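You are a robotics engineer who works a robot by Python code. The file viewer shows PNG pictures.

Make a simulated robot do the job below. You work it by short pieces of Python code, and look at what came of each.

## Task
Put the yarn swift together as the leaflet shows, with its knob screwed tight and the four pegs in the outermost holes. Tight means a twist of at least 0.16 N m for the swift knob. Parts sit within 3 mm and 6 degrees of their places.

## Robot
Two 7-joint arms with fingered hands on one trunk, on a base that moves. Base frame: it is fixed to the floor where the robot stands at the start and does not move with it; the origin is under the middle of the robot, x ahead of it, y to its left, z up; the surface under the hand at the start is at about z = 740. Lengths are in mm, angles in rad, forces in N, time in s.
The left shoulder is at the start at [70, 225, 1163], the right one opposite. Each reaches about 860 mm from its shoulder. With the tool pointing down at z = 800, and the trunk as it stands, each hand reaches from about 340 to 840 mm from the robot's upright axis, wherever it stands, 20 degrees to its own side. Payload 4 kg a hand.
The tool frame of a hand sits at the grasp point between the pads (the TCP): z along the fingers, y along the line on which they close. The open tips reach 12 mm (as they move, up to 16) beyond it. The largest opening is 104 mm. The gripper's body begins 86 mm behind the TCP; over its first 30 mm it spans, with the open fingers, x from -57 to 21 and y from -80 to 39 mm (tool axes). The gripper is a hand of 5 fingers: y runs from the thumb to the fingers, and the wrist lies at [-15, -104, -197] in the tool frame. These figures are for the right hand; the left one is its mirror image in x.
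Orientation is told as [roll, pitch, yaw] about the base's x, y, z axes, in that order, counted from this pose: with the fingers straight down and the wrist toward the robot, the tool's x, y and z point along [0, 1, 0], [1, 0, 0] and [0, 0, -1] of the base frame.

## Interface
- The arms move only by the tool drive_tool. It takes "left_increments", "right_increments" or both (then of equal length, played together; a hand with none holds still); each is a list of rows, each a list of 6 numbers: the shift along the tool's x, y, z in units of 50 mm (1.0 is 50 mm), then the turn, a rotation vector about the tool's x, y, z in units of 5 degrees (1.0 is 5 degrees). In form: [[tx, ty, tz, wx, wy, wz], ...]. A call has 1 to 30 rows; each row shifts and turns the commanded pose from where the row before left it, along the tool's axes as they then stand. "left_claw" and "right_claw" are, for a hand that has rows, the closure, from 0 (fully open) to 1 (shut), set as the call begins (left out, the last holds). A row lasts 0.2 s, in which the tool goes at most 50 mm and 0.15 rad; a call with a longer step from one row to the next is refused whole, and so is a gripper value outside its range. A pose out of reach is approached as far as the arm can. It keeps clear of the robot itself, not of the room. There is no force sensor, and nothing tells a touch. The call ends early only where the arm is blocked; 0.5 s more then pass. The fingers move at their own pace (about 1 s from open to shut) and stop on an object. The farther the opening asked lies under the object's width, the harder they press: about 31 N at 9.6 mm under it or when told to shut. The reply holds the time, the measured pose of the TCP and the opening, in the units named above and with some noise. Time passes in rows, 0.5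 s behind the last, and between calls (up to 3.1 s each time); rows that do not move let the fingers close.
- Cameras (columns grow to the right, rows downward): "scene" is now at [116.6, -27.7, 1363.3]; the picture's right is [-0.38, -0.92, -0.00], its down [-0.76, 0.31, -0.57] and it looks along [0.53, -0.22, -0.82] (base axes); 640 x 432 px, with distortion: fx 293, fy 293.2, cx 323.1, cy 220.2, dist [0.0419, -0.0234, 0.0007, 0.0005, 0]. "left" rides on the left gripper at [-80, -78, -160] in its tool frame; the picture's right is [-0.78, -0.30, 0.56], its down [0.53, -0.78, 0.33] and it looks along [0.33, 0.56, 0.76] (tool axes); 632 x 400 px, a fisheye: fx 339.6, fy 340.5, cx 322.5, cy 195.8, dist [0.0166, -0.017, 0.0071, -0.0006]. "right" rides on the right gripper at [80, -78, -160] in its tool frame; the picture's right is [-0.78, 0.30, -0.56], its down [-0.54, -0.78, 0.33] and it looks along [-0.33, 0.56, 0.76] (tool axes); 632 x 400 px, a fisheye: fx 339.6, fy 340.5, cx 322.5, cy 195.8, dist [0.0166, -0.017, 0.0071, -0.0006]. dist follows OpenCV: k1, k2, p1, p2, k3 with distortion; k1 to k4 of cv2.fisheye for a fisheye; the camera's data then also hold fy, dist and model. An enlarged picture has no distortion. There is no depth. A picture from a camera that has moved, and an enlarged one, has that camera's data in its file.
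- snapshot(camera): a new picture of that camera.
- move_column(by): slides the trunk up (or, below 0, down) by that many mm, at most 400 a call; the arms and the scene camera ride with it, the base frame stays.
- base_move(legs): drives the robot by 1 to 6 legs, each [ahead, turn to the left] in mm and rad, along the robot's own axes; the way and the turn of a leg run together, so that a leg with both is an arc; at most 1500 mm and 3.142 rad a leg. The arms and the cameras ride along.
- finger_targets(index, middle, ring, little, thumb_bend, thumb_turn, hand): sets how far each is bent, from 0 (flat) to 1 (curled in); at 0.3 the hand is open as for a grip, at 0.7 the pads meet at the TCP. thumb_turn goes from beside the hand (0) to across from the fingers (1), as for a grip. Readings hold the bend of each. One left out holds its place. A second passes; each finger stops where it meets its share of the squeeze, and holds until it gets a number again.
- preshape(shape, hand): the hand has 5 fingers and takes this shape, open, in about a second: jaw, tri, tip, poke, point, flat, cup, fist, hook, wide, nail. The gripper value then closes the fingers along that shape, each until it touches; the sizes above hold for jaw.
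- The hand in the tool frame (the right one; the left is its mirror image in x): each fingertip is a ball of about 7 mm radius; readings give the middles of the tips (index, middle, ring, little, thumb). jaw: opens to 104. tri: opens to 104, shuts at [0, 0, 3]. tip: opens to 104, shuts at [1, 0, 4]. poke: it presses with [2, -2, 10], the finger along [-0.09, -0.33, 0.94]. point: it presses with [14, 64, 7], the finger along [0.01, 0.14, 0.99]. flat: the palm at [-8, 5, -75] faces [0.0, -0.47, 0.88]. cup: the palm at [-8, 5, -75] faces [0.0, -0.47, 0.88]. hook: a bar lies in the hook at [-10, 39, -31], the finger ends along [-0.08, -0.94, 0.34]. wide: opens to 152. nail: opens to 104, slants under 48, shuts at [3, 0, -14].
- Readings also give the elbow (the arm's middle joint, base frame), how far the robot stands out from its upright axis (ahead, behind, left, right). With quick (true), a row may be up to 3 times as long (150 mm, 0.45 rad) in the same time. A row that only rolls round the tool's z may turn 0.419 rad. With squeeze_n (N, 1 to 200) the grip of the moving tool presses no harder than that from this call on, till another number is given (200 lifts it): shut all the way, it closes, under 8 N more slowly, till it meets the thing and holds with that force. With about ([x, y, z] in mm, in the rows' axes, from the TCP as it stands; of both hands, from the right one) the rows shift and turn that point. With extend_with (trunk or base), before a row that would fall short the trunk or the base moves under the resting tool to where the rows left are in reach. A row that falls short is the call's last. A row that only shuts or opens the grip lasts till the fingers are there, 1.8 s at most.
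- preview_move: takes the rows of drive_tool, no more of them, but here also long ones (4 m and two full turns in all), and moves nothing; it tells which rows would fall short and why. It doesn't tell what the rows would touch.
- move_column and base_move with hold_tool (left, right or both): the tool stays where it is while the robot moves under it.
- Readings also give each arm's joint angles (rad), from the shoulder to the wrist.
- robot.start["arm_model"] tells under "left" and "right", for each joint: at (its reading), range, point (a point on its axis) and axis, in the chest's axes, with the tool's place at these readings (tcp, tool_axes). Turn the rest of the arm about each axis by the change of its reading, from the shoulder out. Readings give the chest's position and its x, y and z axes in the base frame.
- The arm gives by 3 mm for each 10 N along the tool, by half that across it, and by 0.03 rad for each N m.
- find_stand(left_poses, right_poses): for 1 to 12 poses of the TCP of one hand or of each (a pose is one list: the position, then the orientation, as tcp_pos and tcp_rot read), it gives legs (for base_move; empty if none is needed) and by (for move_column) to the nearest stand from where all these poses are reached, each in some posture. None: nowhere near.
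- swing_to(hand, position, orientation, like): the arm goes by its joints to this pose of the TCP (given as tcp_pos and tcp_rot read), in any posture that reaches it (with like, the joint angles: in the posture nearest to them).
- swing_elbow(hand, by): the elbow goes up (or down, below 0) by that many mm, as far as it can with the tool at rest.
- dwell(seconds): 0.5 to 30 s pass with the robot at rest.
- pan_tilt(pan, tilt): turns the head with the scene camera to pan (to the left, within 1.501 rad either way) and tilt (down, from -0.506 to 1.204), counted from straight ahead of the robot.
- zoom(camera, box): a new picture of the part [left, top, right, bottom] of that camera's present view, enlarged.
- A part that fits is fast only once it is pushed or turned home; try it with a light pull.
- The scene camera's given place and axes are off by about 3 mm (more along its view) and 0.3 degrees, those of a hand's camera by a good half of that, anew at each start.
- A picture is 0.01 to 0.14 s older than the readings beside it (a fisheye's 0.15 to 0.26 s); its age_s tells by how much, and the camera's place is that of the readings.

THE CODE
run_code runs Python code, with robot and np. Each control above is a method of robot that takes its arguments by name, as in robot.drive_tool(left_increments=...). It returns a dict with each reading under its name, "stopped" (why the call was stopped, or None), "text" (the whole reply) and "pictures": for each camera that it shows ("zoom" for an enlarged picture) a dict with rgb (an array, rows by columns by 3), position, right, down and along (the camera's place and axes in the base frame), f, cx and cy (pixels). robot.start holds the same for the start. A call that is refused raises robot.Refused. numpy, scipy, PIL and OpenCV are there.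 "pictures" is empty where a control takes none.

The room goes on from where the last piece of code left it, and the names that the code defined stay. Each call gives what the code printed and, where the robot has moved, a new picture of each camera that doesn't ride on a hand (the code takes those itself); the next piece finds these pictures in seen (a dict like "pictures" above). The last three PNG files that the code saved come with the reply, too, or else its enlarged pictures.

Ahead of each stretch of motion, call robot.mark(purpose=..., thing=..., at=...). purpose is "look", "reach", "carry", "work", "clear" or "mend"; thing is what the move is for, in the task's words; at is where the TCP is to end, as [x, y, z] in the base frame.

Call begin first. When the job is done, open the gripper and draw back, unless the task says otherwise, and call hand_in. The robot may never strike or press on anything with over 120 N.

Request:
begin()

```text
The code runs in /workdir/runs/start0.
t: 0.0
left_tcp_pos: [589.4, -14.8, 996.2]
left_tcp_rot: [-0.001, 0.001, -0.001]
left_opening: 103.5
left_shape: jaw
left_bend: [0.3, 0.3, 0.3, 0.3, 0.3, 0.97]
left_fingertips: [[-6.1, 58.0, 3.5], [10.6, 59.3, 4.4], [27.7, 60.4, -0.1], [42.8, 56.8, -18.4], [0.0, -59.2, 2.2]]
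left_joint angles: [0.915, -0.141, -0.574, 1.604, 0.031, -1.906, 0.599]
left_elbow: [337.9, 166.4, 978.8]
right_tcp_pos: [413.0, -449.9, 990.2]
right_tcp_rot: [-0.001, -0.001, -0.001]
right_opening: 103.8
right_shape: jaw
right_bend: [0.3, 0.3, 0.3, 0.3, 0.3, 0.97]
right_fingertips: [[5.8, 58.6, 2.8], [-11.1, 58.7, 4.2], [-28.5, 58.7, 0.3], [-42.9, 57.0, -18.7], [0.1, -58.9, 1.6]]
right_joint angles: [-0.113, 2.555, -0.63, 2.154, 0.874, 0.106, 1.44]
right_elbow: [116.7, -416.9, 1426.1]
trunk travel left (down, up): [-658.0, 282.0]
robot x, y, heading: [-4.2, 1.7, -0.001]
stands out: [666.0, 270.0, 308.0, 512.0]
chest position: [0.6, 0.2, 1162.8]
chest axes: [[1.0, 0.0, -0.0002], [0.0, 1.0, 0.0002], [0.0002, -0.0002, 1.0]]
head pan, tilt: [-0.393, 0.965]
at 0 s; pictures: scene
```

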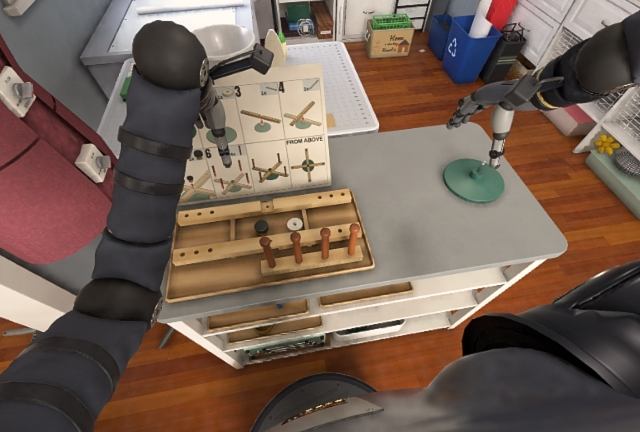

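```python
from PIL import Image
import json
def sv(p,name):
    Image.fromarray(np.asarray(p['rgb']).astype(np.uint8)).save(name)
print({k:(v if k not in('pictures','text') else None) for k,v in robot.start.items()})
s0=robot.start['pictures']['scene']
print({k:v for k,v in s0.items() if k!='rgb'})
z1=robot.zoom(camera='scene',box=[170,60,340,210])['pictures']['zoom']
z2=robot.zoom(camera='scene',box=[160,175,390,315])['pictures']['zoom']
z3=robot.zoom(camera='scene',box=[425,130,525,215])['pictures']['zoom']
print({k:v for k,v in z1.items() if k!='rgb'}, z1['rgb'].shape)
```

```text
{'stopped': None, 'text': None, 't': 0.0, 'left_tcp_pos': [589.4, -14.8, 996.2], 'left_tcp_rot': [-0.001, 0.001, -0.001], 'left_opening': 103.5, 'left_shape': 'jaw', 'left_bend': [0.3, 0.3, 0.3, 0.3, 0.3, 0.97], 'left_fingertips': [[-6.1, 58.0, 3.5], [10.6, 59.3, 4.4], [27.7, 60.4, -0.1], [42.8, 56.8, -18.4], [0.0, -59.2, 2.2]], 'left_joint angles': [0.915, -0.141, -0.574, 1.604, 0.031, -1.906, 0.599], 'left_elbow': [337.9, 166.4, 978.8], 'right_tcp_pos': [413.0, -449.9, 990.2], 'right_tcp_rot': [-0.001, -0.001, -0.001], 'right_opening': 103.8, 'right_shape': 'jaw', 'right_bend': [0.3, 0.3, 0.3, 0.3, 0.3, 0.97], 'right_fingertips': [[5.8, 58.6, 2.8], [-11.1, 58.7, 4.2], [-28.5, 58.7, 0.3], [-42.9, 57.0, -18.7], [0.1, -58.9, 1.6]], 'right_joint angles': [-0.113, 2.555, -0.63, 2.154, 0.874, 0.106, 1.44], 'right_elbow': [116.7, -416.9, 1426.1], 'trunk travel left (down, up)': [-658.0, 282.0], 'robot x, y, heading': [-4.2, 1.7, -0.001], 'stands out': [666.0, 270.0, 308.0, 512.0], 'chest position': [0.6, 0.2, 1162.8], 'chest axes': [[1.0, 0.0, -0.0002], [0.0, 1.0, 0.0002], [0.0002, -0.0002, 1.0]], 'head pan, tilt': [-0.393, 0.965], 'pictures': None, 'arm_model': {'left': {'at': [0.9149, -0.1412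, -0.57421, 1.60466, 0.03159, -1.90625, 0.59935], 'range': [[-1.15192, 2.96706], [-0.40143, 2.56563], [-2.56563, 2.56563], [0.03491, 2.51327], [-2.86234, 2.86234], [-2.00713, 2.00713], [-3.00197, 3.00197]], 'point': [[69.8, 155.2, 0.1], [69.8, 225.2, 0.0], [147.5, 211.3, -59.7], [337.8, 168.0, -184.9], [395.9, 112.0, -123.9], [485.4, -0.3, 30.5], [518.5, -0.2, -13.5]], 'axis': [[0.0, -1.0, 0.0002], [0.6098, 0.0001, 0.7926], [-0.7847, 0.1408, 0.6037], [-0.4248, -0.8314, -0.3583], [-0.4246, 0.5325, -0.7322], [-0.4498, -0.8259, -0.3398], [-0.6021, -0.0006, 0.7984]], 'slides': [False, False, False, False, False, False, False], 'tcp': [589.9, -15.1, -166.8], 'tool_axes': [[-0.0006, 1.0, 0.0003], [1.0, 0.0006, 0.0003], [0.0003, 0.0003, -1.0]]}, 'right': {'at': [-0.11397, 2.55481, -0.62919, 2.15391, 0.87511, 0.10629, 1.43972], 'range': [[-1.15192, 2.96706], [-0.40143, 2.56563], [-2.56563, 2.56563], [0.03491, 2.51327], [-2.86234, 2.86234], [-2.00713, 2.00713], [-3.00197, 3.00197]], 'point': [[69.8, -154.8, 0.1], [69.8, -224.8, 0.1], [79.2, -279.6, 82.0], [116.4, -417.3, 264.9], [184.7, -442.3, 194.5], [308.5, -464.3, 25.3], [341.6, -464.2, -18.6]], 'axis': [[0.0, -1.0, 0.0002], [-0.9935, 0.0, 0.1136], [0.0946, -0.5535, 0.8274], [0.6356, 0.6733, 0.3777], [0.5875, -0.1044, -0.8025], [0.7918, -0.1304, 0.5967], [0.6019, 0.0008, -0.7986]], 'slides': [False, False, False, False, False, False, False], 'tcp': [412.9, -449.1, -171.9], 'tool_axes': [[-0.0008, 1.0, 0.0004], [1.0, 0.0008, 0.0001], [0.0001, 0.0004, -1.0]]}}}
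{'position': array([ 116.6,  -27.7, 1363.3]), 'right': array([-3.826e-01, -9.239e-01, -1.000e-04]), 'down': array([-0.7593,  0.3145, -0.5697]), 'along': array([ 0.5264, -0.2179, -0.8219]), 'f': 293.0, 'cx': 323.1, 'cy': 220.2, 'fy': 293.2, 'dist': array([ 0.0419, -0.0234,  0.0007,  0.0005,  0.    ]), 'model': 'radial', 'age_s': 0.046}
{'position': array([ 116.6,  -27.7, 1363.3]), 'right': array([-3.826e-01, -9.239e-01, -1.000e-04]), 'down': array([-0.7593,  0.3145, -0.5697]), 'along': array([ 0.5264, -0.2179, -0.8219]), 'f': 858.7, 'cx': 517.5, 'cy': 464.8, 'age_s': 0.046} (435, 640, 3)
at 0 s; pictures: 002_zoom.png, 003_zoom.png, 004_zoom.png
```

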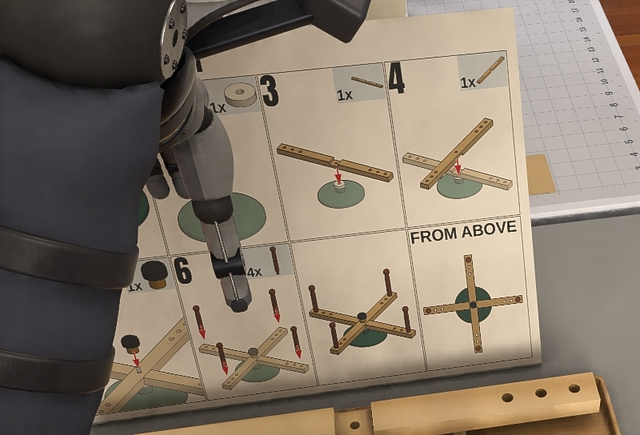

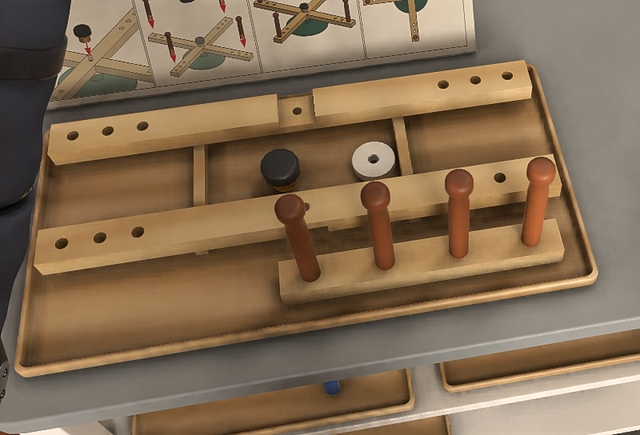

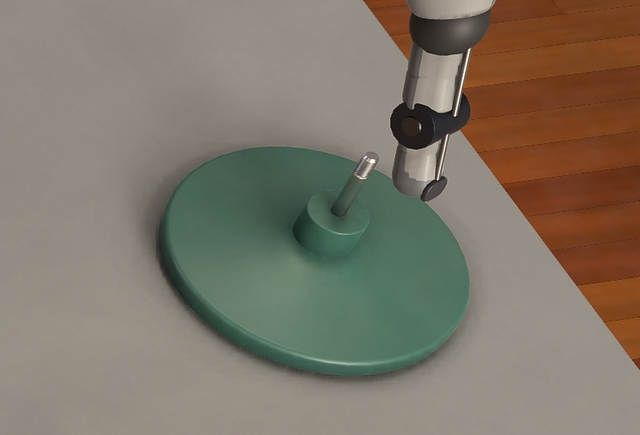

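```python
L0=robot.snapshot(camera='left')['pictures']['left']
R0=robot.snapshot(camera='right')['pictures']['right']
sv(L0,'L0.png');sv(R0,'R0.png')
for p in (L0,R0): print({k:v for k,v in p.items() if k!='rgb'})
```

```text
{'position': array([ 512. ,  -96.8, 1155.5]), 'right': array([-0.2969, -0.7749, -0.558 ]), 'down': array([-0.7764,  0.5361, -0.3313]), 'along': array([ 0.5559,  0.3348, -0.7608]), 'f': 339.6, 'cx': 322.5, 'cy': 195.8, 'fy': 340.5, 'dist': array([ 0.0166, -0.017 ,  0.0071, -0.0006]), 'model': 'fisheye', 'age_s': 0.187}
{'position': array([ 335.2, -370.8, 1149.9]), 'right': array([ 0.2973, -0.7762,  0.556 ]), 'down': array([-0.7774, -0.5349, -0.331 ]), 'along': array([ 0.5544, -0.3338, -0.7624]), 'f': 339.6, 'cx': 322.5, 'cy': 195.8, 'fy': 340.5, 'dist': array([ 0.0166, -0.017 ,  0.0071, -0.0006]), 'model': 'fisheye', 'age_s': 0.229}
at 0 s; pictures: L0.png, R0.png
```

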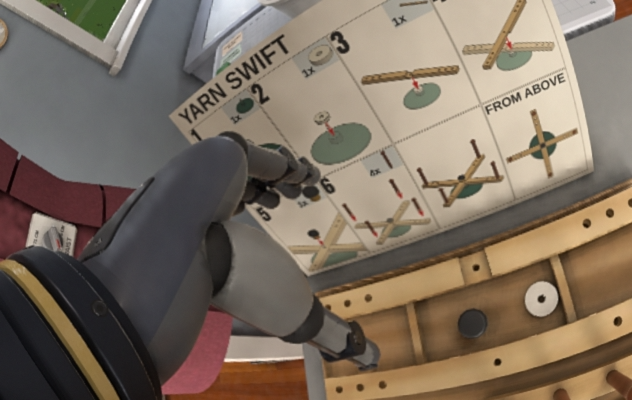

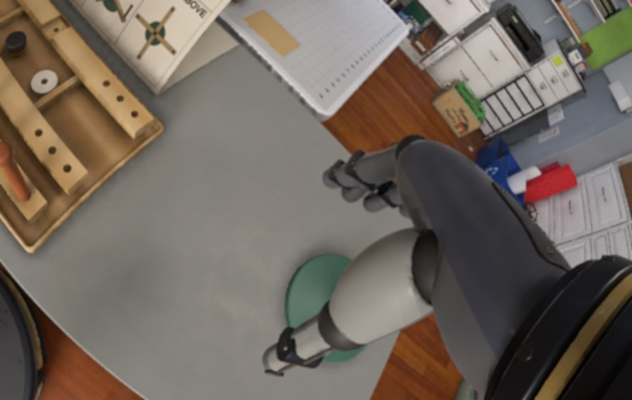

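```python
za=robot.zoom(camera='left',box=[170,20,400,190])['pictures']['zoom']
zb=robot.zoom(camera='left',box=[340,0,590,130])['pictures']['zoom']
zc=robot.zoom(camera='left',box=[250,130,440,280])['pictures']['zoom']
```

```text
at 0 s; pictures: 007_zoom.png, 008_zoom.png, 009_zoom.png
```

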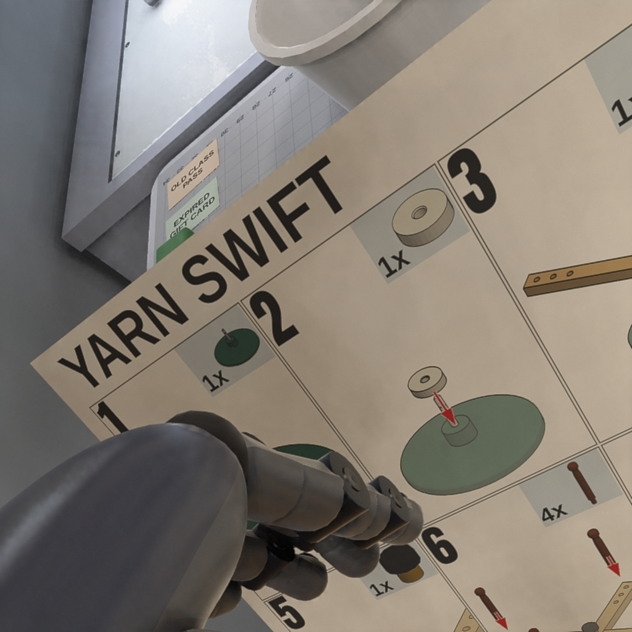

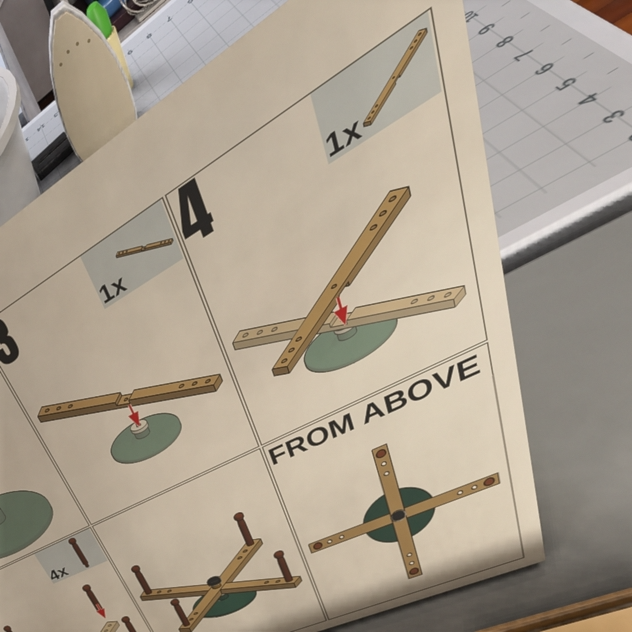

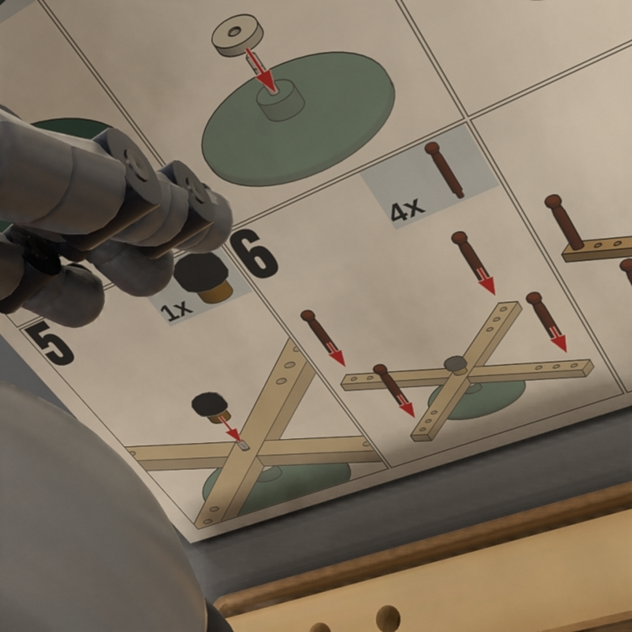

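```python
zd=robot.zoom(camera='scene',box=[240,105,330,195])['pictures']['zoom']
ze=robot.zoom(camera='left',box=[420,235,600,385])['pictures']['zoom']
zf=robot.zoom(camera='scene',box=[240,195,320,250])['pictures']['zoom']
```

```text
at 0 s; pictures: 010_zoom.png, 011_zoom.png, 012_zoom.png
```

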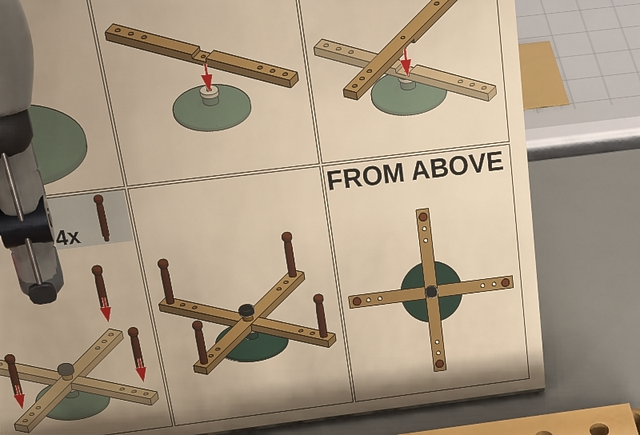

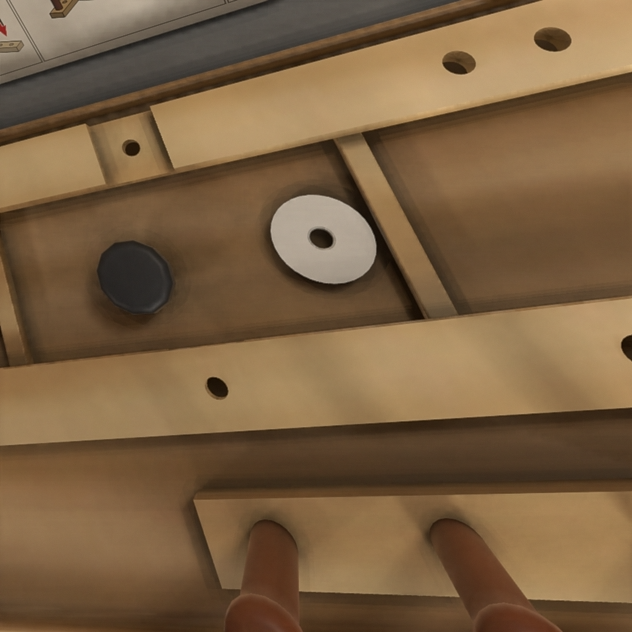

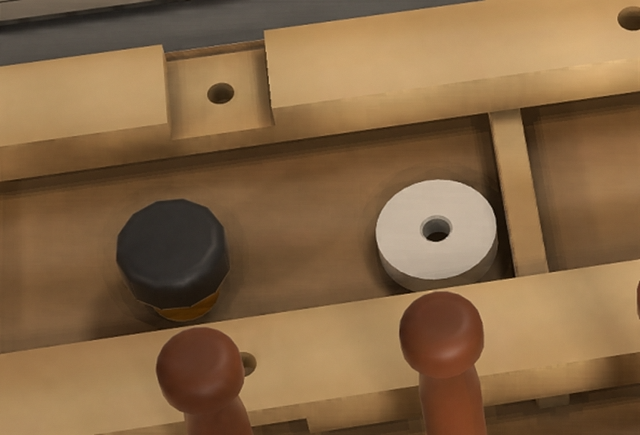

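```python
import cv2
from scipy.spatial.transform import Rotation as Rot
np.set_printoptions(precision=2,suppress=True,linewidth=150)
def ray(p,u,v):
    m=p.get('model',None); fy=p.get('fy',p['f'])
    K=np.array([[p['f'],0,p['cx']],[0,fy,p['cy']],[0,0,1.]])
    pt=np.array([[[u,v]]],float)
    if m=='fisheye':
        xd=(u-p['cx'])/p['f']; yd=(v-p['cy'])/fy; td=np.hypot(xd,yd); k=p['dist']; th=td
        for i in range(30):
            th=td/(1+k[0]*th**2+k[1]*th**4+k[2]*th**6+k[3]*th**8)
        s=np.sin(th)/max(td,1e-9); c=np.array([xd*s,yd*s,np.cos(th)])
    elif m=='radial':
        x,y=cv2.undistortPoints(pt,K,np.array(p['dist']))[0,0]; c=np.array([x,y,1])
    else:
        c=np.array([(u-p['cx'])/p['f'],(v-p['cy'])/fy,1])
    d=c[0]*np.array(p['right'])+c[1]*np.array(p['down'])+c[2]*np.array(p['along'])
    return np.array(p['position'],float),d/np.linalg.norm(d)
def proj(p,X):
    X=np.atleast_2d(X).astype(float)-np.array(p['position'])
    c=np.stack([X@p['right'],X@p['down'],X@p['along']],1)
    m=p.get('model',None); fy=p.get('fy',p['f'])
    if m=='fisheye':
        r=np.hypot(c[:,0],c[:,1]); th=np.arctan2(r,c[:,2]); k=p['dist']
        td=th*(1+k[0]*th**2+k[1]*th**4+k[2]*th**6+k[3]*th**8)
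        x=c[:,0]/r*td; y=c[:,1]/r*td
    else:
        x=c[:,0]/c[:,2]; y=c[:,1]/c[:,2]
        if m=='radial':
            k1,k2,p1,p2,k3=p['dist']; r2=x*x+y*y; f=1+k1*r2+k2*r2**2+k3*r2**3
            x,y=x*f+2*p1*x*y+p2*(r2+2*x*x), y*f+p1*(r2+2*y*y)+2*p2*x*y
    return np.stack([p['cx']+p['f']*x,p['cy']+fy*y],1).squeeze()
def onz(p,u,v,z):
    o,d=ray(p,u,v); return o+d*(z-o[2])/d[2]
def tri(*obs):
    A=np.zeros((3,3));b=np.zeros(3);rs=[]
    for p,u,v in obs:
        o,d=ray(p,u,v);M=np.eye(3)-np.outer(d,d);A+=M;b+=M@o;rs.append((o,M))
    X=np.linalg.solve(A,b)
    return X,np.array([np.linalg.norm(M@(X-o)) for o,M in rs])
def info(p): print({k:v for k,v in p.items() if k!='rgb'},p['rgb'].shape)
info(ze);info(zf)
print('washer',tri((ze,321,238),(zf,436,229)))
print('arm1 hole',tri((ze,131,148),(zf,220,93)))
print('knob top',tri((ze,133,276),(zf,171,243)))
print('arm2 hole',tri((ze,217,387),(zf,244,364)))
print('arm1 h3',tri((ze,459,62),(zf,632,18),(z2,443,84)))
print('arm1 h2',tri((ze,553,39),(z2,475,80)))
zg=robot.zoom(camera='right',box=[0,20,170,200])['pictures']['zoom']
zh=robot.zoom(camera='scene',box=[300,180,380,270])['pictures']['zoom']
zi=robot.zoom(camera='scene',box=[165,200,245,280])['pictures']['zoom']
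```

```text
{'position': array([ 512. ,  -96.8, 1155.5]), 'right': array([-0.3 , -0.77, -0.56]), 'down': array([-0.78,  0.54, -0.33]), 'along': array([ 0.56,  0.33, -0.76]), 'f': 670.4, 'cx': -198.7, 'cy': -6.3, 'age_s': 0.187} (632, 632, 3)
{'position': array([ 116.6,  -27.7, 1363.3]), 'right': array([-0.38, -0.92, -0.  ]), 'down': array([-0.76,  0.31, -0.57]), 'along': array([ 0.53, -0.22, -0.82]), 'f': 2321.8, 'cx': 660.5, 'cy': 199.3, 'age_s': 0.046} (435, 640, 3)
washer (array([ 525.08, -119.02,  751.68]), array([0.55, 0.55]))
arm1 hole (array([593.08, -70.14, 765.16]), array([0.43, 0.43]))
knob top (array([538.69, -39.41, 770.72]), array([0.56, 0.56]))
arm2 hole (array([487.28, -47.66, 772.9 ]), array([0.5, 0.5]))
arm1 h3 (array([ 564.84, -203.  ,  773.26]), array([0.56, 0.18, 0.46]))
arm1 h2 (array([ 558.33, -232.39,  772.91]), array([0.38, 0.38]))
at 0 s; pictures: 013_zoom.png, 014_zoom.png, 015_zoom.png
```

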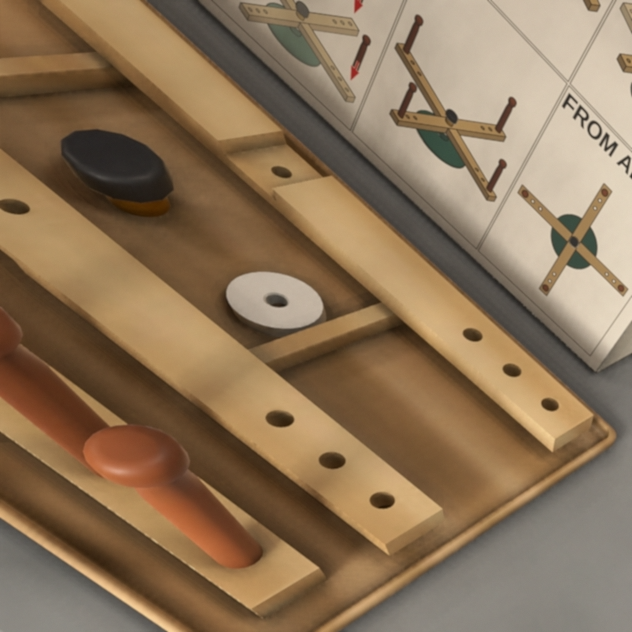

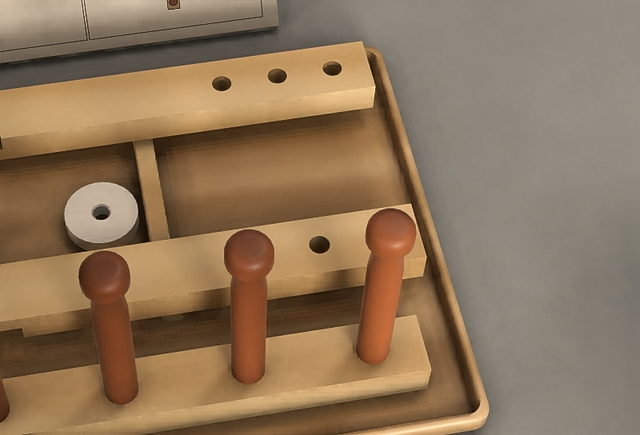

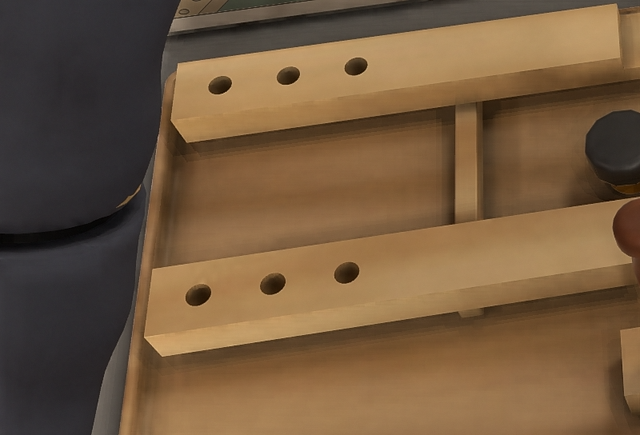

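```python
print('washer',tri((ze,321,238),(zf,436,229),(zg,276,300)))
print('arm1 hole',tri((ze,131,148),(zf,220,93),(zg,282,171)))
print('arm2 hole',tri((ze,217,387),(zf,244,364),(zg,14,206)))
print('arm1 h3',tri((ze,459,62),(zh,221,83),(zg,472,334)))
print('arm1 h2',tri((ze,553,39),(zh,277,76),(zg,512,370)))
print('arm1 h1',tri((zh,332,68),(zg,550,404)))
print('arm2 h2',tri((zh,319,244),(zg,332,460)))
for n,(u,v) in dict(a1l1=(220,85),a1l2=(288,75),a1l3=(356,66),a2l1=(198,295),a2l2=(273,283),a2l3=(346,272),c1=(176,63),c2=(171,121),c3=(152,269),c4=(145,336)).items(): print(n,onz(zi,u,v,773))
for n,(u,v) in dict(c1=(363,41),c2=(374,86),c3=(411,204),c4=(426,258)).items(): print(n,onz(zh,u,v,773))
for n,(u,v) in dict(h3=(279,418),h2=(332,460),h1=(382,500),c1=(443,510),c2=(390,542),c3=(592,410),c4=(556,439)).items(): print(n,onz(zg,u,v,773))
zj=robot.zoom(camera='right',box=[270,240,390,375])['pictures']['zoom']
zk=robot.zoom(camera='scene',box=[465,150,505,190])['pictures']['zoom']
zl=robot.zoom(camera='left',box=[490,330,632,400])['pictures']['zoom']
```

```text
washer (array([ 523.76, -118.62,  752.27]), array([1.39, 1.06, 2.07]))
arm1 hole (array([592.16, -69.92, 765.05]), array([1.05, 0.92, 1.72]))
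arm2 hole (array([485.93, -47.36, 773.87]), array([1.52, 0.89, 2.05]))
arm1 h3 (array([ 563.31, -202.08,  774.25]), array([1.38, 1.03, 2.1 ]))
arm1 h2 (array([ 556.92, -231.74,  773.66]), array([1.29, 1.01, 1.88]))
arm1 h1 (array([ 547.99, -261.06,  776.76]), array([0.92, 0.92]))
arm2 h2 (array([ 448.87, -208.76,  776.3 ]), array([0.99, 0.99]))
a1l1 [636.  120.8 773. ]
a1l2 [629.88  91.39 773.  ]
a1l3 [623.14  61.82 773.  ]
a2l1 [529.49 144.19 773.  ]
a2l2 [523.31 114.51 773.  ]
a2l3 [516.91  85.4  773.  ]
c1 [656.42 137.7  773.  ]
c2 [624.1  143.78 773.  ]
c3 [549.53 160.41 773.  ]
c4 [518.38 166.7  773.  ]
c1 [ 562.81 -286.21  773.  ]
c2 [ 531.96 -278.08  773.  ]
c3 [ 455.91 -262.25  773.  ]
c4 [ 424.3  -254.72  773.  ]
h3 [ 455.27 -178.1   773.  ]
h2 [ 448.9  -207.81  773.  ]
h1 [ 442.44 -237.2   773.  ]
c1 [ 453.32 -261.08  773.  ]
c2 [ 424.71 -254.43  773.  ]
c3 [ 562.89 -280.73  773.  ]
c4 [ 529.34 -277.22  773.  ]
at 0 s; pictures: 016_zoom.png, 017_zoom.png, 018_zoom.png
```

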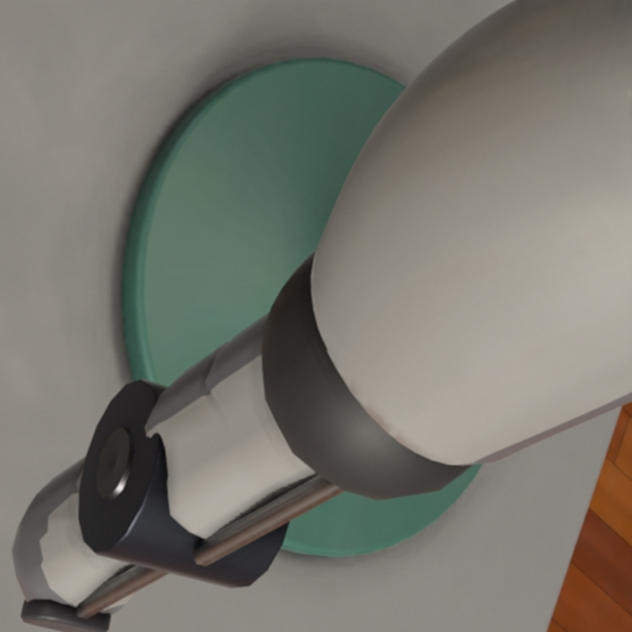

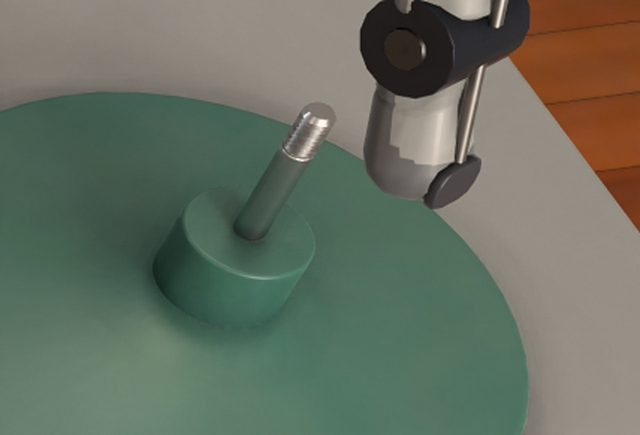

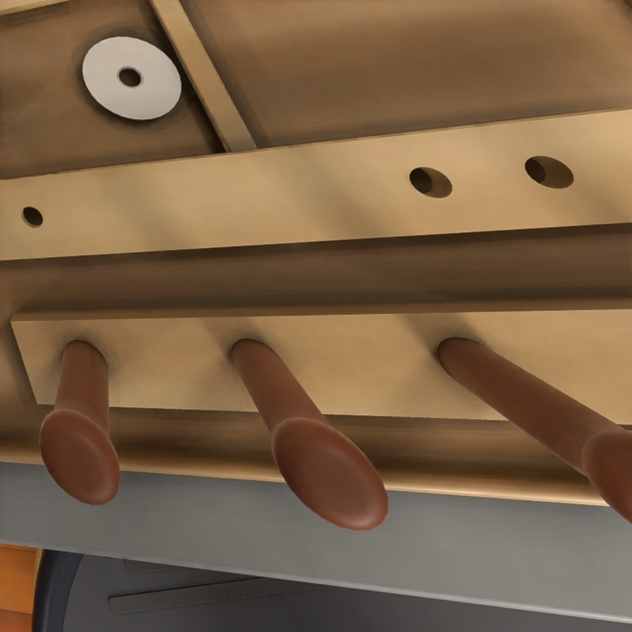

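```python
from scipy.optimize import least_squares
from scipy.ndimage import map_coordinates, gaussian_filter
def circ(c,r,n=72,a0=0,a1=360,ax=None):
    a=np.radians(np.linspace(a0,a1,n))
    if ax is None: e1,e2=np.array([1.,0,0]),np.array([0,1.,0])
    else:
        ax=np.array(ax,float)/np.linalg.norm(ax); e1=np.array([1.,0,0])-ax*ax[0]; e1/=np.linalg.norm(e1); e2=np.cross(ax,e1)
    return np.array(c)+r*(np.outer(np.cos(a),e1)+np.outer(np.sin(a),e2))
def overlay(p,curves,name,pts=(),S=2,crop=None):
    im=np.asarray(p['rgb']).astype(np.uint8)
    x0,y0=(0,0)
    if crop is not None:
        x0,y0,x1,y1=crop; im=im[y0:y1,x0:x1]
    im=cv2.resize(im,None,fx=S,fy=S,interpolation=cv2.INTER_CUBIC).copy()
    f=lambda uv:((np.atleast_2d(uv)-[x0,y0]+0.5)*S-0.5)
    for c in curves:
        uv=f(proj(p,c))
        cv2.polylines(im,[np.round(uv*16).astype(np.int32)],False,(255,0,255),1,cv2.LINE_AA,4)
    for q in pts:
        uv=f(proj(p,q))[0]; cv2.drawMarker(im,tuple(int(round(t)) for t in uv),(0,255,255),cv2.MARKER_CROSS,9,1)
    Image.fromarray(im).save(name)
def fitcirc(obs,c0,r0,fixz=None,fixr=None):
    # obs: list of (p,u,v) on a horizontal circle
    rs=[ray(*o) for o in obs]
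    def res(x):
        z=x[2] if fixz is None else fixz; r=x[3] if fixr is None else fixr
        return [np.linalg.norm((o+d*(z-o[2])/d[2])[:2]-x[:2])-r for o,d in rs]+[1e-4*(x[2]-c0[2]),1e-4*(x[3]-r0)]
    s=least_squares(res,list(c0)+[r0]); return s.x,np.round(s.fun[:-2],2)
obs=[(z3,u,v) for u,v in [(270,147),(220,155),(180,187),(330,153),(440,222),(467,270),(465,305),(425,348),(350,364),(280,350),(200,295),(166,235)]]
obs+=[(zj,u,v) for u,v in [(320,62),(250,80),(180,150),(138,270),(380,77),(340,555),(400,540),(450,500)]]
print(fitcirc(obs,[400,-570,752],75))
for z in (745,750,755): print(fitcirc(obs[:12],[400,-570,752],75,fixz=z)[0],fitcirc(obs[12:],[400,-570,752],75,fixz=z)[0])
# pegs
print('peg1',tri((zf,199,358),(zl,82,462)),'peg2',tri((zf,443,322),(zl,337,480)))
print('peg4 head',tri((zh,391,233),(zg,137,456)))
print('peg1 head',tri((zf,200,371),(zl,79,456)),'peg2 head',tri((zf,442,334),(zl,330,472)))
print('holder corner',tri((zh,417,316),(zg,321,572)),tri((zh,431,372),(zg,258,604)),tri((z2,278,262),(zl,12,321)))
print('rail',[onz(ze,u,v,755) for u,v in [(336,141),(361,135),(428,318),(457,315)]])
print('washer',fitcirc([(ze,u,v) for u,v in [(270,230),(290,201),(320,195),(360,211),(377,245),(360,276),(330,284),(290,268)]]+[(zf,u,v) for u,v in [(376,230),(437,180),(497,230),(437,280),(393,195),(480,195)]],[524,-119,752],20))
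print('knob',fitcirc([(zf,u,v) for u,v in [(117,243),(135,210),(160,200),(190,200),(215,212),(229,240)]],[538,-39,766],18,fixz=767))
```

```text
(array([ 475.73, -627.1 ,  755.71,   78.05]), array([ 0.85,  1.49, -0.41,  1.81, -0.79,  0.53,  0.19, -0.27,  1.06,  1.48, -0.74,  0.75, -0.76, -1.04, -1.3 ,  0.79, -1.32,  0.1 , -0.59, -1.85]))
[ 482.32 -637.67  752.     79.93] [ 478.7  -633.2   752.     79.24]
[ 479.37 -632.74  752.     79.28] [ 476.93 -629.96  752.     78.26]
[ 476.41 -627.8   752.     78.64] [ 475.15 -626.72  752.     77.28]
peg1 (array([432.15, -35.1 , 869.87]), array([0.08, 0.08])) peg2 (array([419.16, -94.  , 869.61]), array([0.18, 0.18]))
peg4 head (array([ 390.97, -210.77,  867.11]), array([0.83, 0.83]))
peg1 head (array([432.01, -34.16, 864.37]), array([0.13, 0.13])) peg2 head (array([419.15, -93.46, 864.3 ]), array([0.02, 0.02]))
holder corner (array([ 399.52, -239.45,  764.25]), array([1.31, 1.31])) (array([ 372.87, -231.91,  762.22]), array([0.95, 0.95])) (array([452.08, -13.16, 762.63]), array([0.22, 0.22]))
rail [array([ 558.52, -148.62,  755.  ]), array([ 556.6 , -158.32,  755.  ]), array([ 485.01, -132.96,  755.  ]), array([ 482.87, -142.22,  755.  ])]
washer (array([ 524.92, -119.07,  751.75,   19.27]), array([ 0.51, -0.51, -0.19,  0.48, -0.32, -0.66,  0.19,  0.65, -0.67,  0.  ,  0.55, -0.17,  0.16, -0.03]))
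knob (array([540.78, -40.04, 766.  ,  17.3 ]), array([-0.48,  0.75,  0.06, -0.41, -0.29,  0.37]))
at 0 s; pictures: none, as the robot has not moved
```

```python
def hgt(p,u,v,xy):
    o,d=ray(p,u,v); t=np.dot(np.array(xy)-o[:2],d[:2])/np.dot(d[:2],d[:2]); return o+t*d
for xy in ([475.5,-627],):
    for n,(u,v) in dict(bosstop=(249,231),spbase=(251,229),thr0=(298,148),top=(319,112),bossbot=(219,282)).items(): print(n,hgt(zk,u,v,xy))
print(fitcirc([(zk,u,v) for u,v in [(183,222),(195,197),(220,186),(300,213),(315,245),(300,270),(265,279),(220,266),(192,243)]],[475,-627,775],18,fixz=776))
c=np.array([475.5,-627,0])
overlay(z3,[circ(c+[0,0,754],78),circ(c+[0,0,740],80),circ(c+[0,0,776],18),circ(c+[0,0,825],4)],'o1.png')
zm=robot.zoom(camera='scene',box=[440,50,620,180])['pictures']['zoom']; sv(zm,'o2.png')
zn=robot.zoom(camera='right',box=[240,110,500,390])['pictures']['zoom']; sv(zn,'o3.png')
```

```text
bosstop [ 475.51 -627.    784.69]
spbase [ 475.37 -627.08  785.48]
thr0 [ 475.78 -626.83  812.73]
top [ 475.93 -626.74  824.37]
bossbot [ 475.31 -627.11  766.63]
(array([ 480.72, -635.88,  775.  ,   15.94]), array([ 0.03, -0.25,  0.16,  0.15, -0.15, -0.18,  0.24, -0.01, -0.  ]))
at 0 s; pictures: o1.png, o2.png, o3.png
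```

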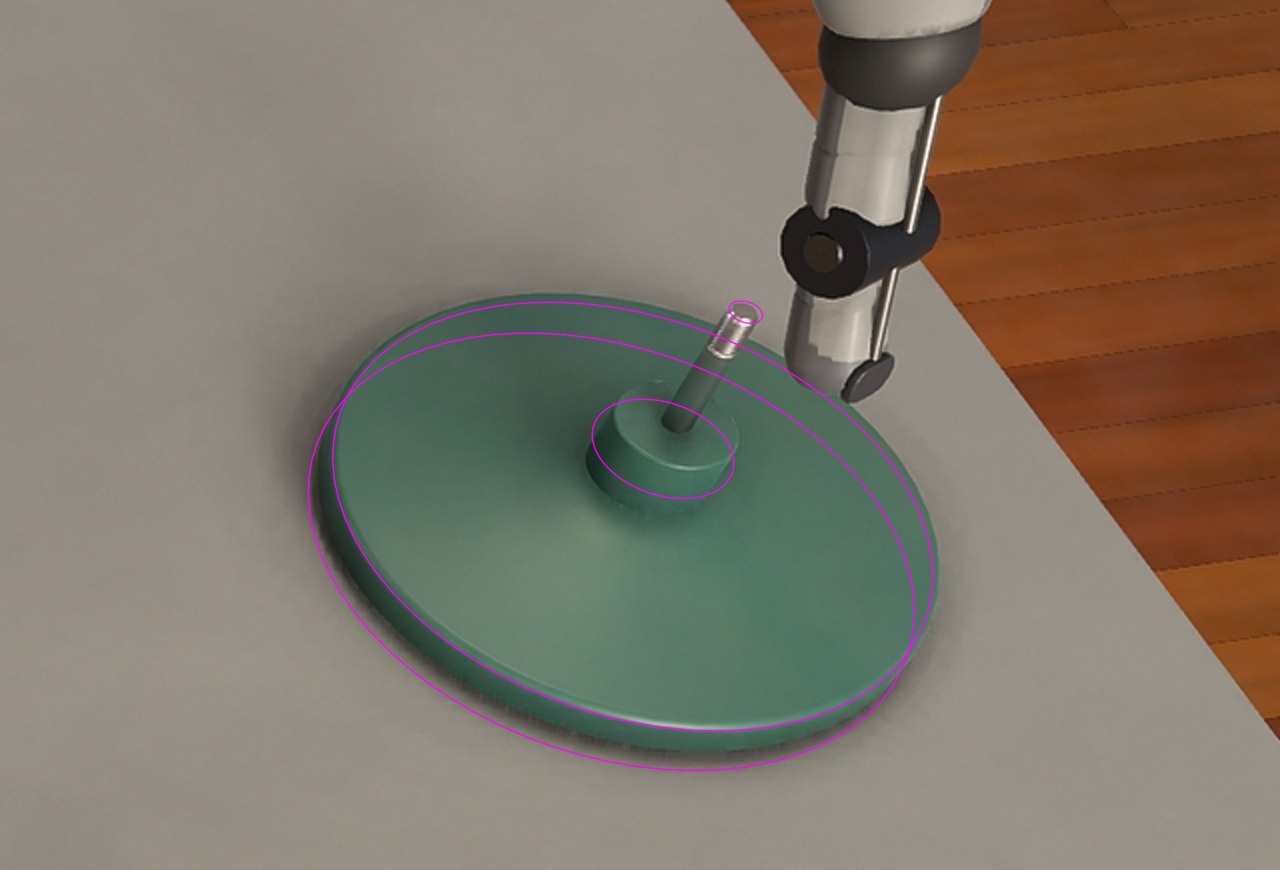

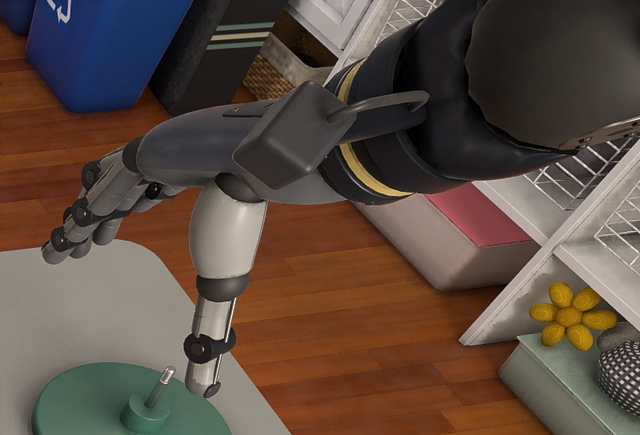

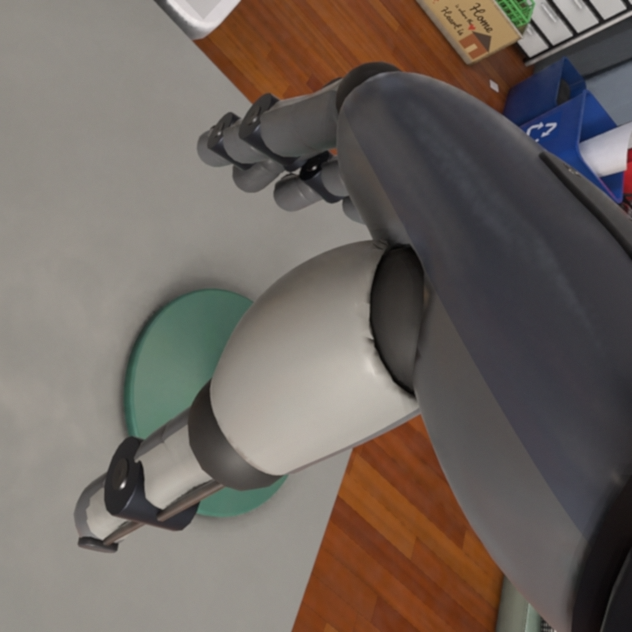

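```python
R0m=np.array([[0,1,0],[1,0,0],[0,0,-1.]]).T
def rpy2R(rpy): return Rot.from_euler('xyz',rpy).as_matrix()@R0m
def R2rpy(R): return Rot.from_matrix(R@R0m.T).as_euler('xyz')
st=robot.start
P=np.array(st['right_tcp_pos']);Rr=rpy2R(st['right_tcp_rot'])
tt=lambda X:Rr.T@(X-P)
zo=robot.zoom(camera='scene',box=[440,85,520,175])['pictures']['zoom']; 
zp=robot.zoom(camera='right',box=[315,125,425,225])['pictures']['zoom']
tips=[P+Rr@np.array(t) for t in st['right_fingertips']]
overlay(zo,[],'o1.png',pts=tips);overlay(zp,[],'o2.png',pts=tips,S=1);overlay(zj,[],'o3.png',pts=tips,S=1)
X,e=tri((zk,403,48),(zj,116,462));print(tt(X),e)
```

```text
[ 10.29 -55.78 -22.05] [0.16 0.16]
at 0 s; pictures: o1.png, o2.png, o3.png
```

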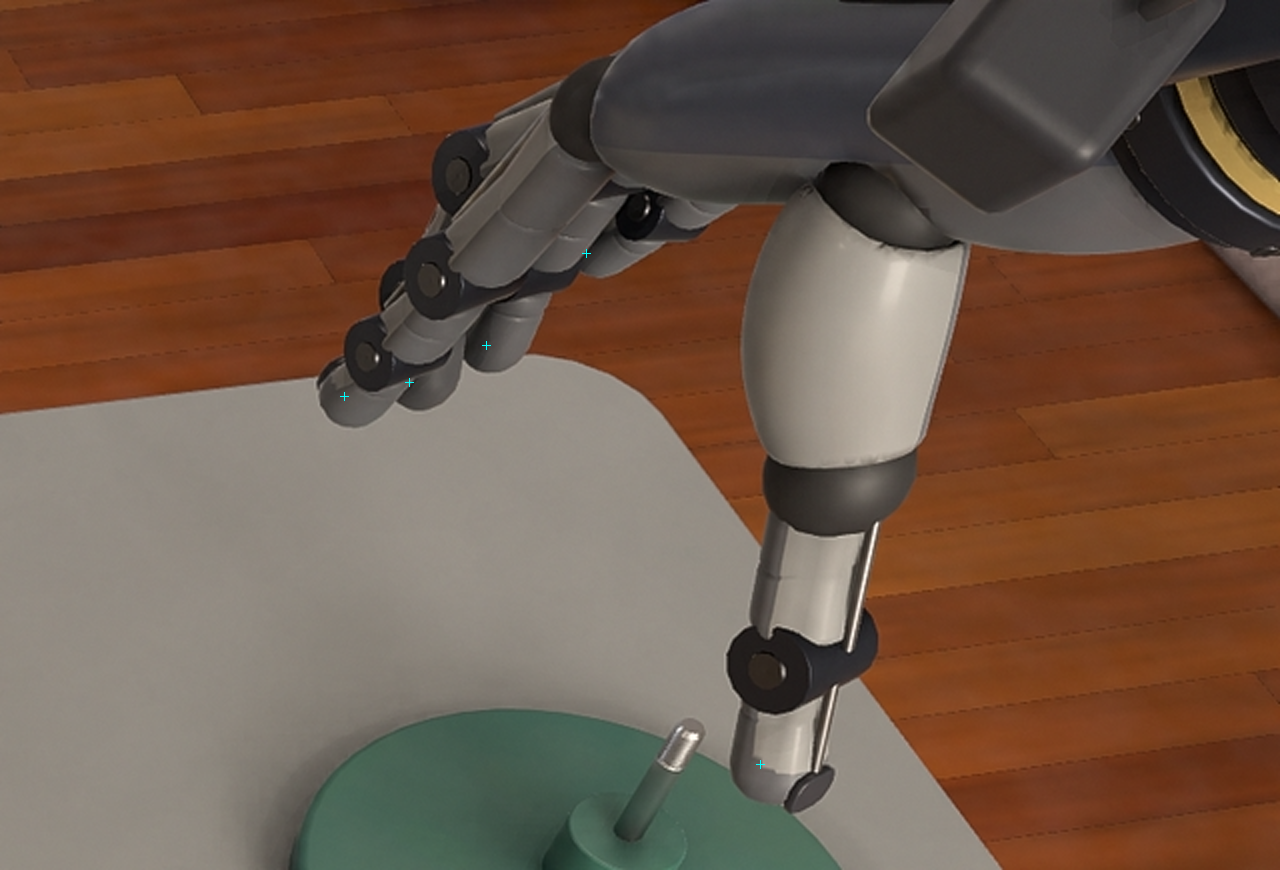

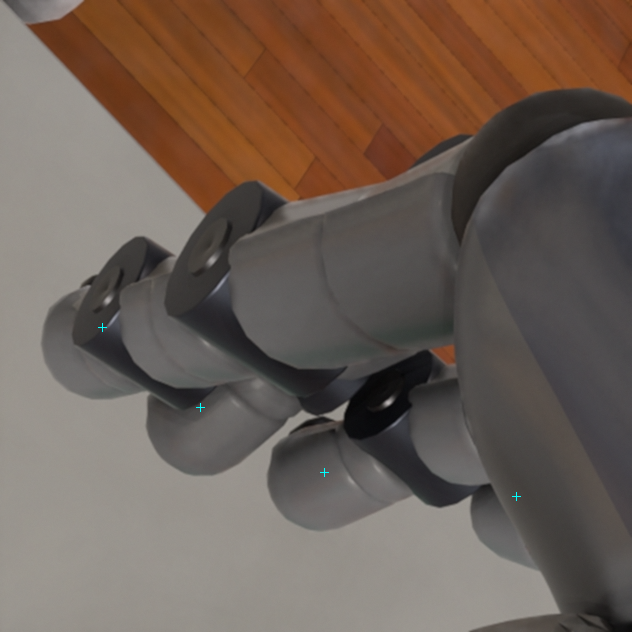

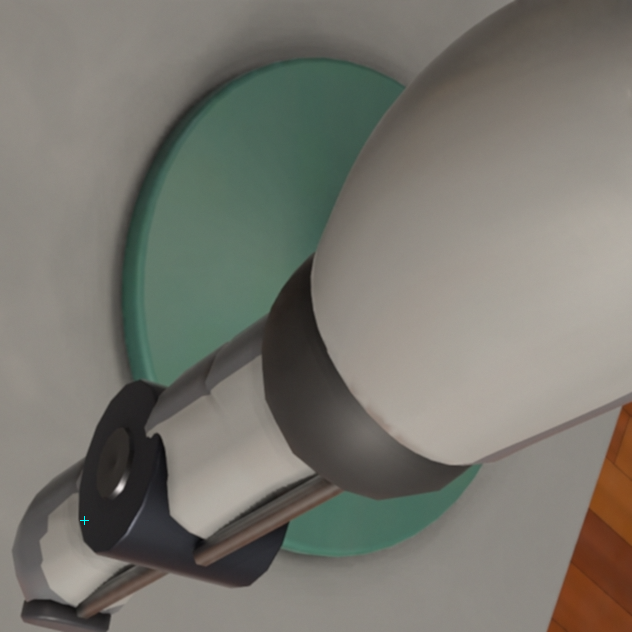

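```python
for n,a,b in [('DIP',(367,356),(108,290)),('PIP',(431,280),(208,245)),('MCP',(600,112),(530,170))]:
    X,e=tri((zo,a[0]/2,a[1]/2),(zp,*b));print(n,tt(X),e)
X,e=tri((zo,810/2,790/2),(zj,66,617));print('thumb nail',tt(X),e)
X,e=tri((zo,838/2,475/2),(zj,370,390));print('thumb mcp',tt(X),e)
for yaw in (-0.23,):
    print(robot.find_stand(right_poses=[[524,-119,750,0,0,yaw],[586,-97,765,0,0,yaw],[480,-74,765,0,0,yaw],[539,-39,765,0,0,yaw],[475,-627,800,0,0,yaw],[475,-627,800,0,0,yaw-1.57],[475,-627,800,0,0,yaw+1.57]]))
```

```text
DIP [ 14.79  48.78 -15.59] [0.62 0.62]
PIP [ 17.42  39.65 -39.72] [0.57 0.57]
MCP [ 18.87  19.57 -86.16] [0.95 0.95]
thumb nail [ -1.24 -68.84  -0.28] [0.36 0.36]
thumb mcp [  7.75 -47.44 -57.44] [0.48 0.48]
{'stopped': None, 'text': 'legs: [[0.0, -1.571], [150.0, 0.0], [0.0, 1.833]]\nby: 0.0', 'legs': [[0.0, -1.571], [150.0, 0.0], [0.0, 1.833]], 'by': 0.0, 'pictures': {}}
at 0 s; pictures: scene
```

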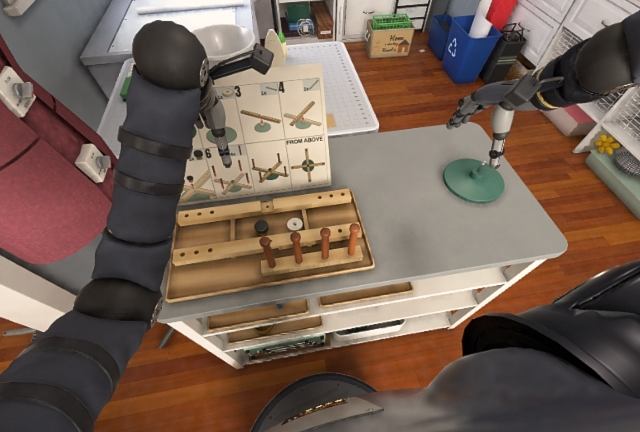

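```python
AM=robot.start['arm_model']
def fk(h,q,full=False):
    m=AM[h]; R=np.eye(3); t=np.zeros(3); pts=[]
    for i in range(7):
        a=np.array(m['axis'][i]); a=a/np.linalg.norm(a); p=np.array(m['point'][i])
        pts.append(R@p+t)
        Ri=Rot.from_rotvec(a*(q[i]-m['at'][i])).as_matrix()
        t=t+R@(p-Ri@p); R=R@Ri
    T=R@np.array(m['tcp'])+t; Rt=R@np.array(m['tool_axes']).T
    return (T,Rt,pts) if full else (T,Rt)
def ik(h,P,R,q0,chest=np.array([0.6,0.2,1162.8]),head=0.):
    Rz=Rot.from_euler('z',head).as_matrix(); Pc=Rz.T@(np.array(P)-chest); Rc=Rz.T@R
    rg=np.array(AM[h]['range']); lo,hi=rg[:,0]+0.03,rg[:,1]-0.03
    q0=np.clip(q0,lo+1e-3,hi-1e-3)
    def res(q):
        T,Rt=fk(h,q); return np.r_[T-Pc,200*Rot.from_matrix(Rt@Rc.T).as_rotvec(),0.3*(q-q0)]
    s=least_squares(res,q0,bounds=(lo,hi),max_nfev=60); return s.x,np.linalg.norm(s.fun[:6])
CMD={h:[np.array(st[h+'_tcp_pos'],float),rpy2R([0,0,0])] for h in('left','right')}
def Y(yaw,pitch=0,roll=0):
    # degrees; pitch/roll about the hand's own (yawed) axes
    return Rot.from_euler('xyz',[roll,pitch,yaw],degrees=True).as_matrix()@R0m
def rows_from(poses,P,R):
    rows=[]
    for Pn,Rn in poses:
        rows.append(list(np.r_[R.T@(Pn-P)/50, np.degrees(Rot.from_matrix(R.T@Rn).as_rotvec())/5])); P,R=Pn,Rn
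    return [[float(x) for x in r] for r in rows]
def prev(h,poses):
    r=robot.preview_move(**{h+'_increments':rows_from([(np.array(p,float),R) for p,R in poses],*CMD[h])}); return r['text']
print(prev('right',[([525,-260,900],Y(-13)),([525,-119,850],Y(-13)),([525,-119,750],Y(-13))]))
print(prev('right',[([475,-627,830],Y(-45))]+[([475,-627,830],Y(y)) for y in range(-30,120,15)]))
print(prev('right',[([475,-627,830],Y(-45))]+[([475,-627,830],Y(y)) for y in range(-60,-200,-15)]))
print('table edge',[onz(s0,u,v,740) for u,v in [(162,321),(360,289),(555,257),(567,245),(478,123),(380,133)]])
print('leaflet',[onz(s0,u,v,740) for u,v in [(331,190),(185,203)]], tri((z1,514,8),(zb,462,0))[0])
r=robot.snapshot(camera='scene');print(r['text'])
```

```text
right hand would fall short: row 2, 3 (row 2: joint 1, 2 at its end (1 is at the shoulder); short by 63.0 mm and 0.0 rad; another posture of the arm reaches the last pose; with extend_with the robot looks for a place from which the rows are in reach)
right fingertips at the last pose, as now bent (base frame): [[583.0, -125.0, 748.0], [580.0, -142.0, 747.0], [576.0, -159.0, 751.0], [571.0, -173.0, 770.0], [467.0, -105.0, 749.0]]
right hand would fall short: row 7, 8, 9, 10, 11 (row 7: joint 1 at its end (1 is at the shoulder); short by 2.0 mm and 0.175 rad; no clear posture reaches the last pose from here; it does with the base 200.0 mm ahead and 0.0 to the left; it does with the tool turned by [-0.506, -0.14, 0.0] rad about the base axes; with extend_with the robot looks for a place from which the rows are in reach)
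right fingertips at the last pose, as now bent (base frame): [[454.0, -572.0, 828.0], [471.0, -566.0, 827.0], [487.0, -562.0, 831.0], [502.0, -560.0, 850.0], [491.0, -683.0, 829.0]]
right hand would fall short: row 7, 8, 9, 10, 11 (row 7: joint 1 at its end (1 is at the shoulder); short by 2.0 mm and 0.262 rad; no clear posture reaches the last pose from here; it does with the base 100.0 mm ahead and 0.0 to the left and the trunk moved by -150.0; it does with the tool turned by [-0.14, -0.506, 0.0] rad about the base axes; with extend_with the robot looks for a place from which the rows are in reach)
right fingertips at the last pose, as now bent (base frame): [[418.0, -617.0, 828.0], [421.0, -600.0, 827.0], [425.0, -584.0, 831.0], [431.0, -570.0, 850.0], [532.0, -641.0, 829.0]]
table edge [array([409.32, 211.98, 740.  ]), array([ 312.92, -197.57,  740.  ]), array([ 211.45, -654.74,  740.  ]), array([ 225.  , -706.71,  740.  ]), array([ 681.25, -815.68,  740.  ]), array([ 762.89, -494.84,  740.  ])]
leaflet [array([ 601.92, -252.43,  740.  ]), array([709.18, 127.23, 740.  ])] [ 719.1  -268.69 1011.68]
taken
at 0 s; pictures: scene
```

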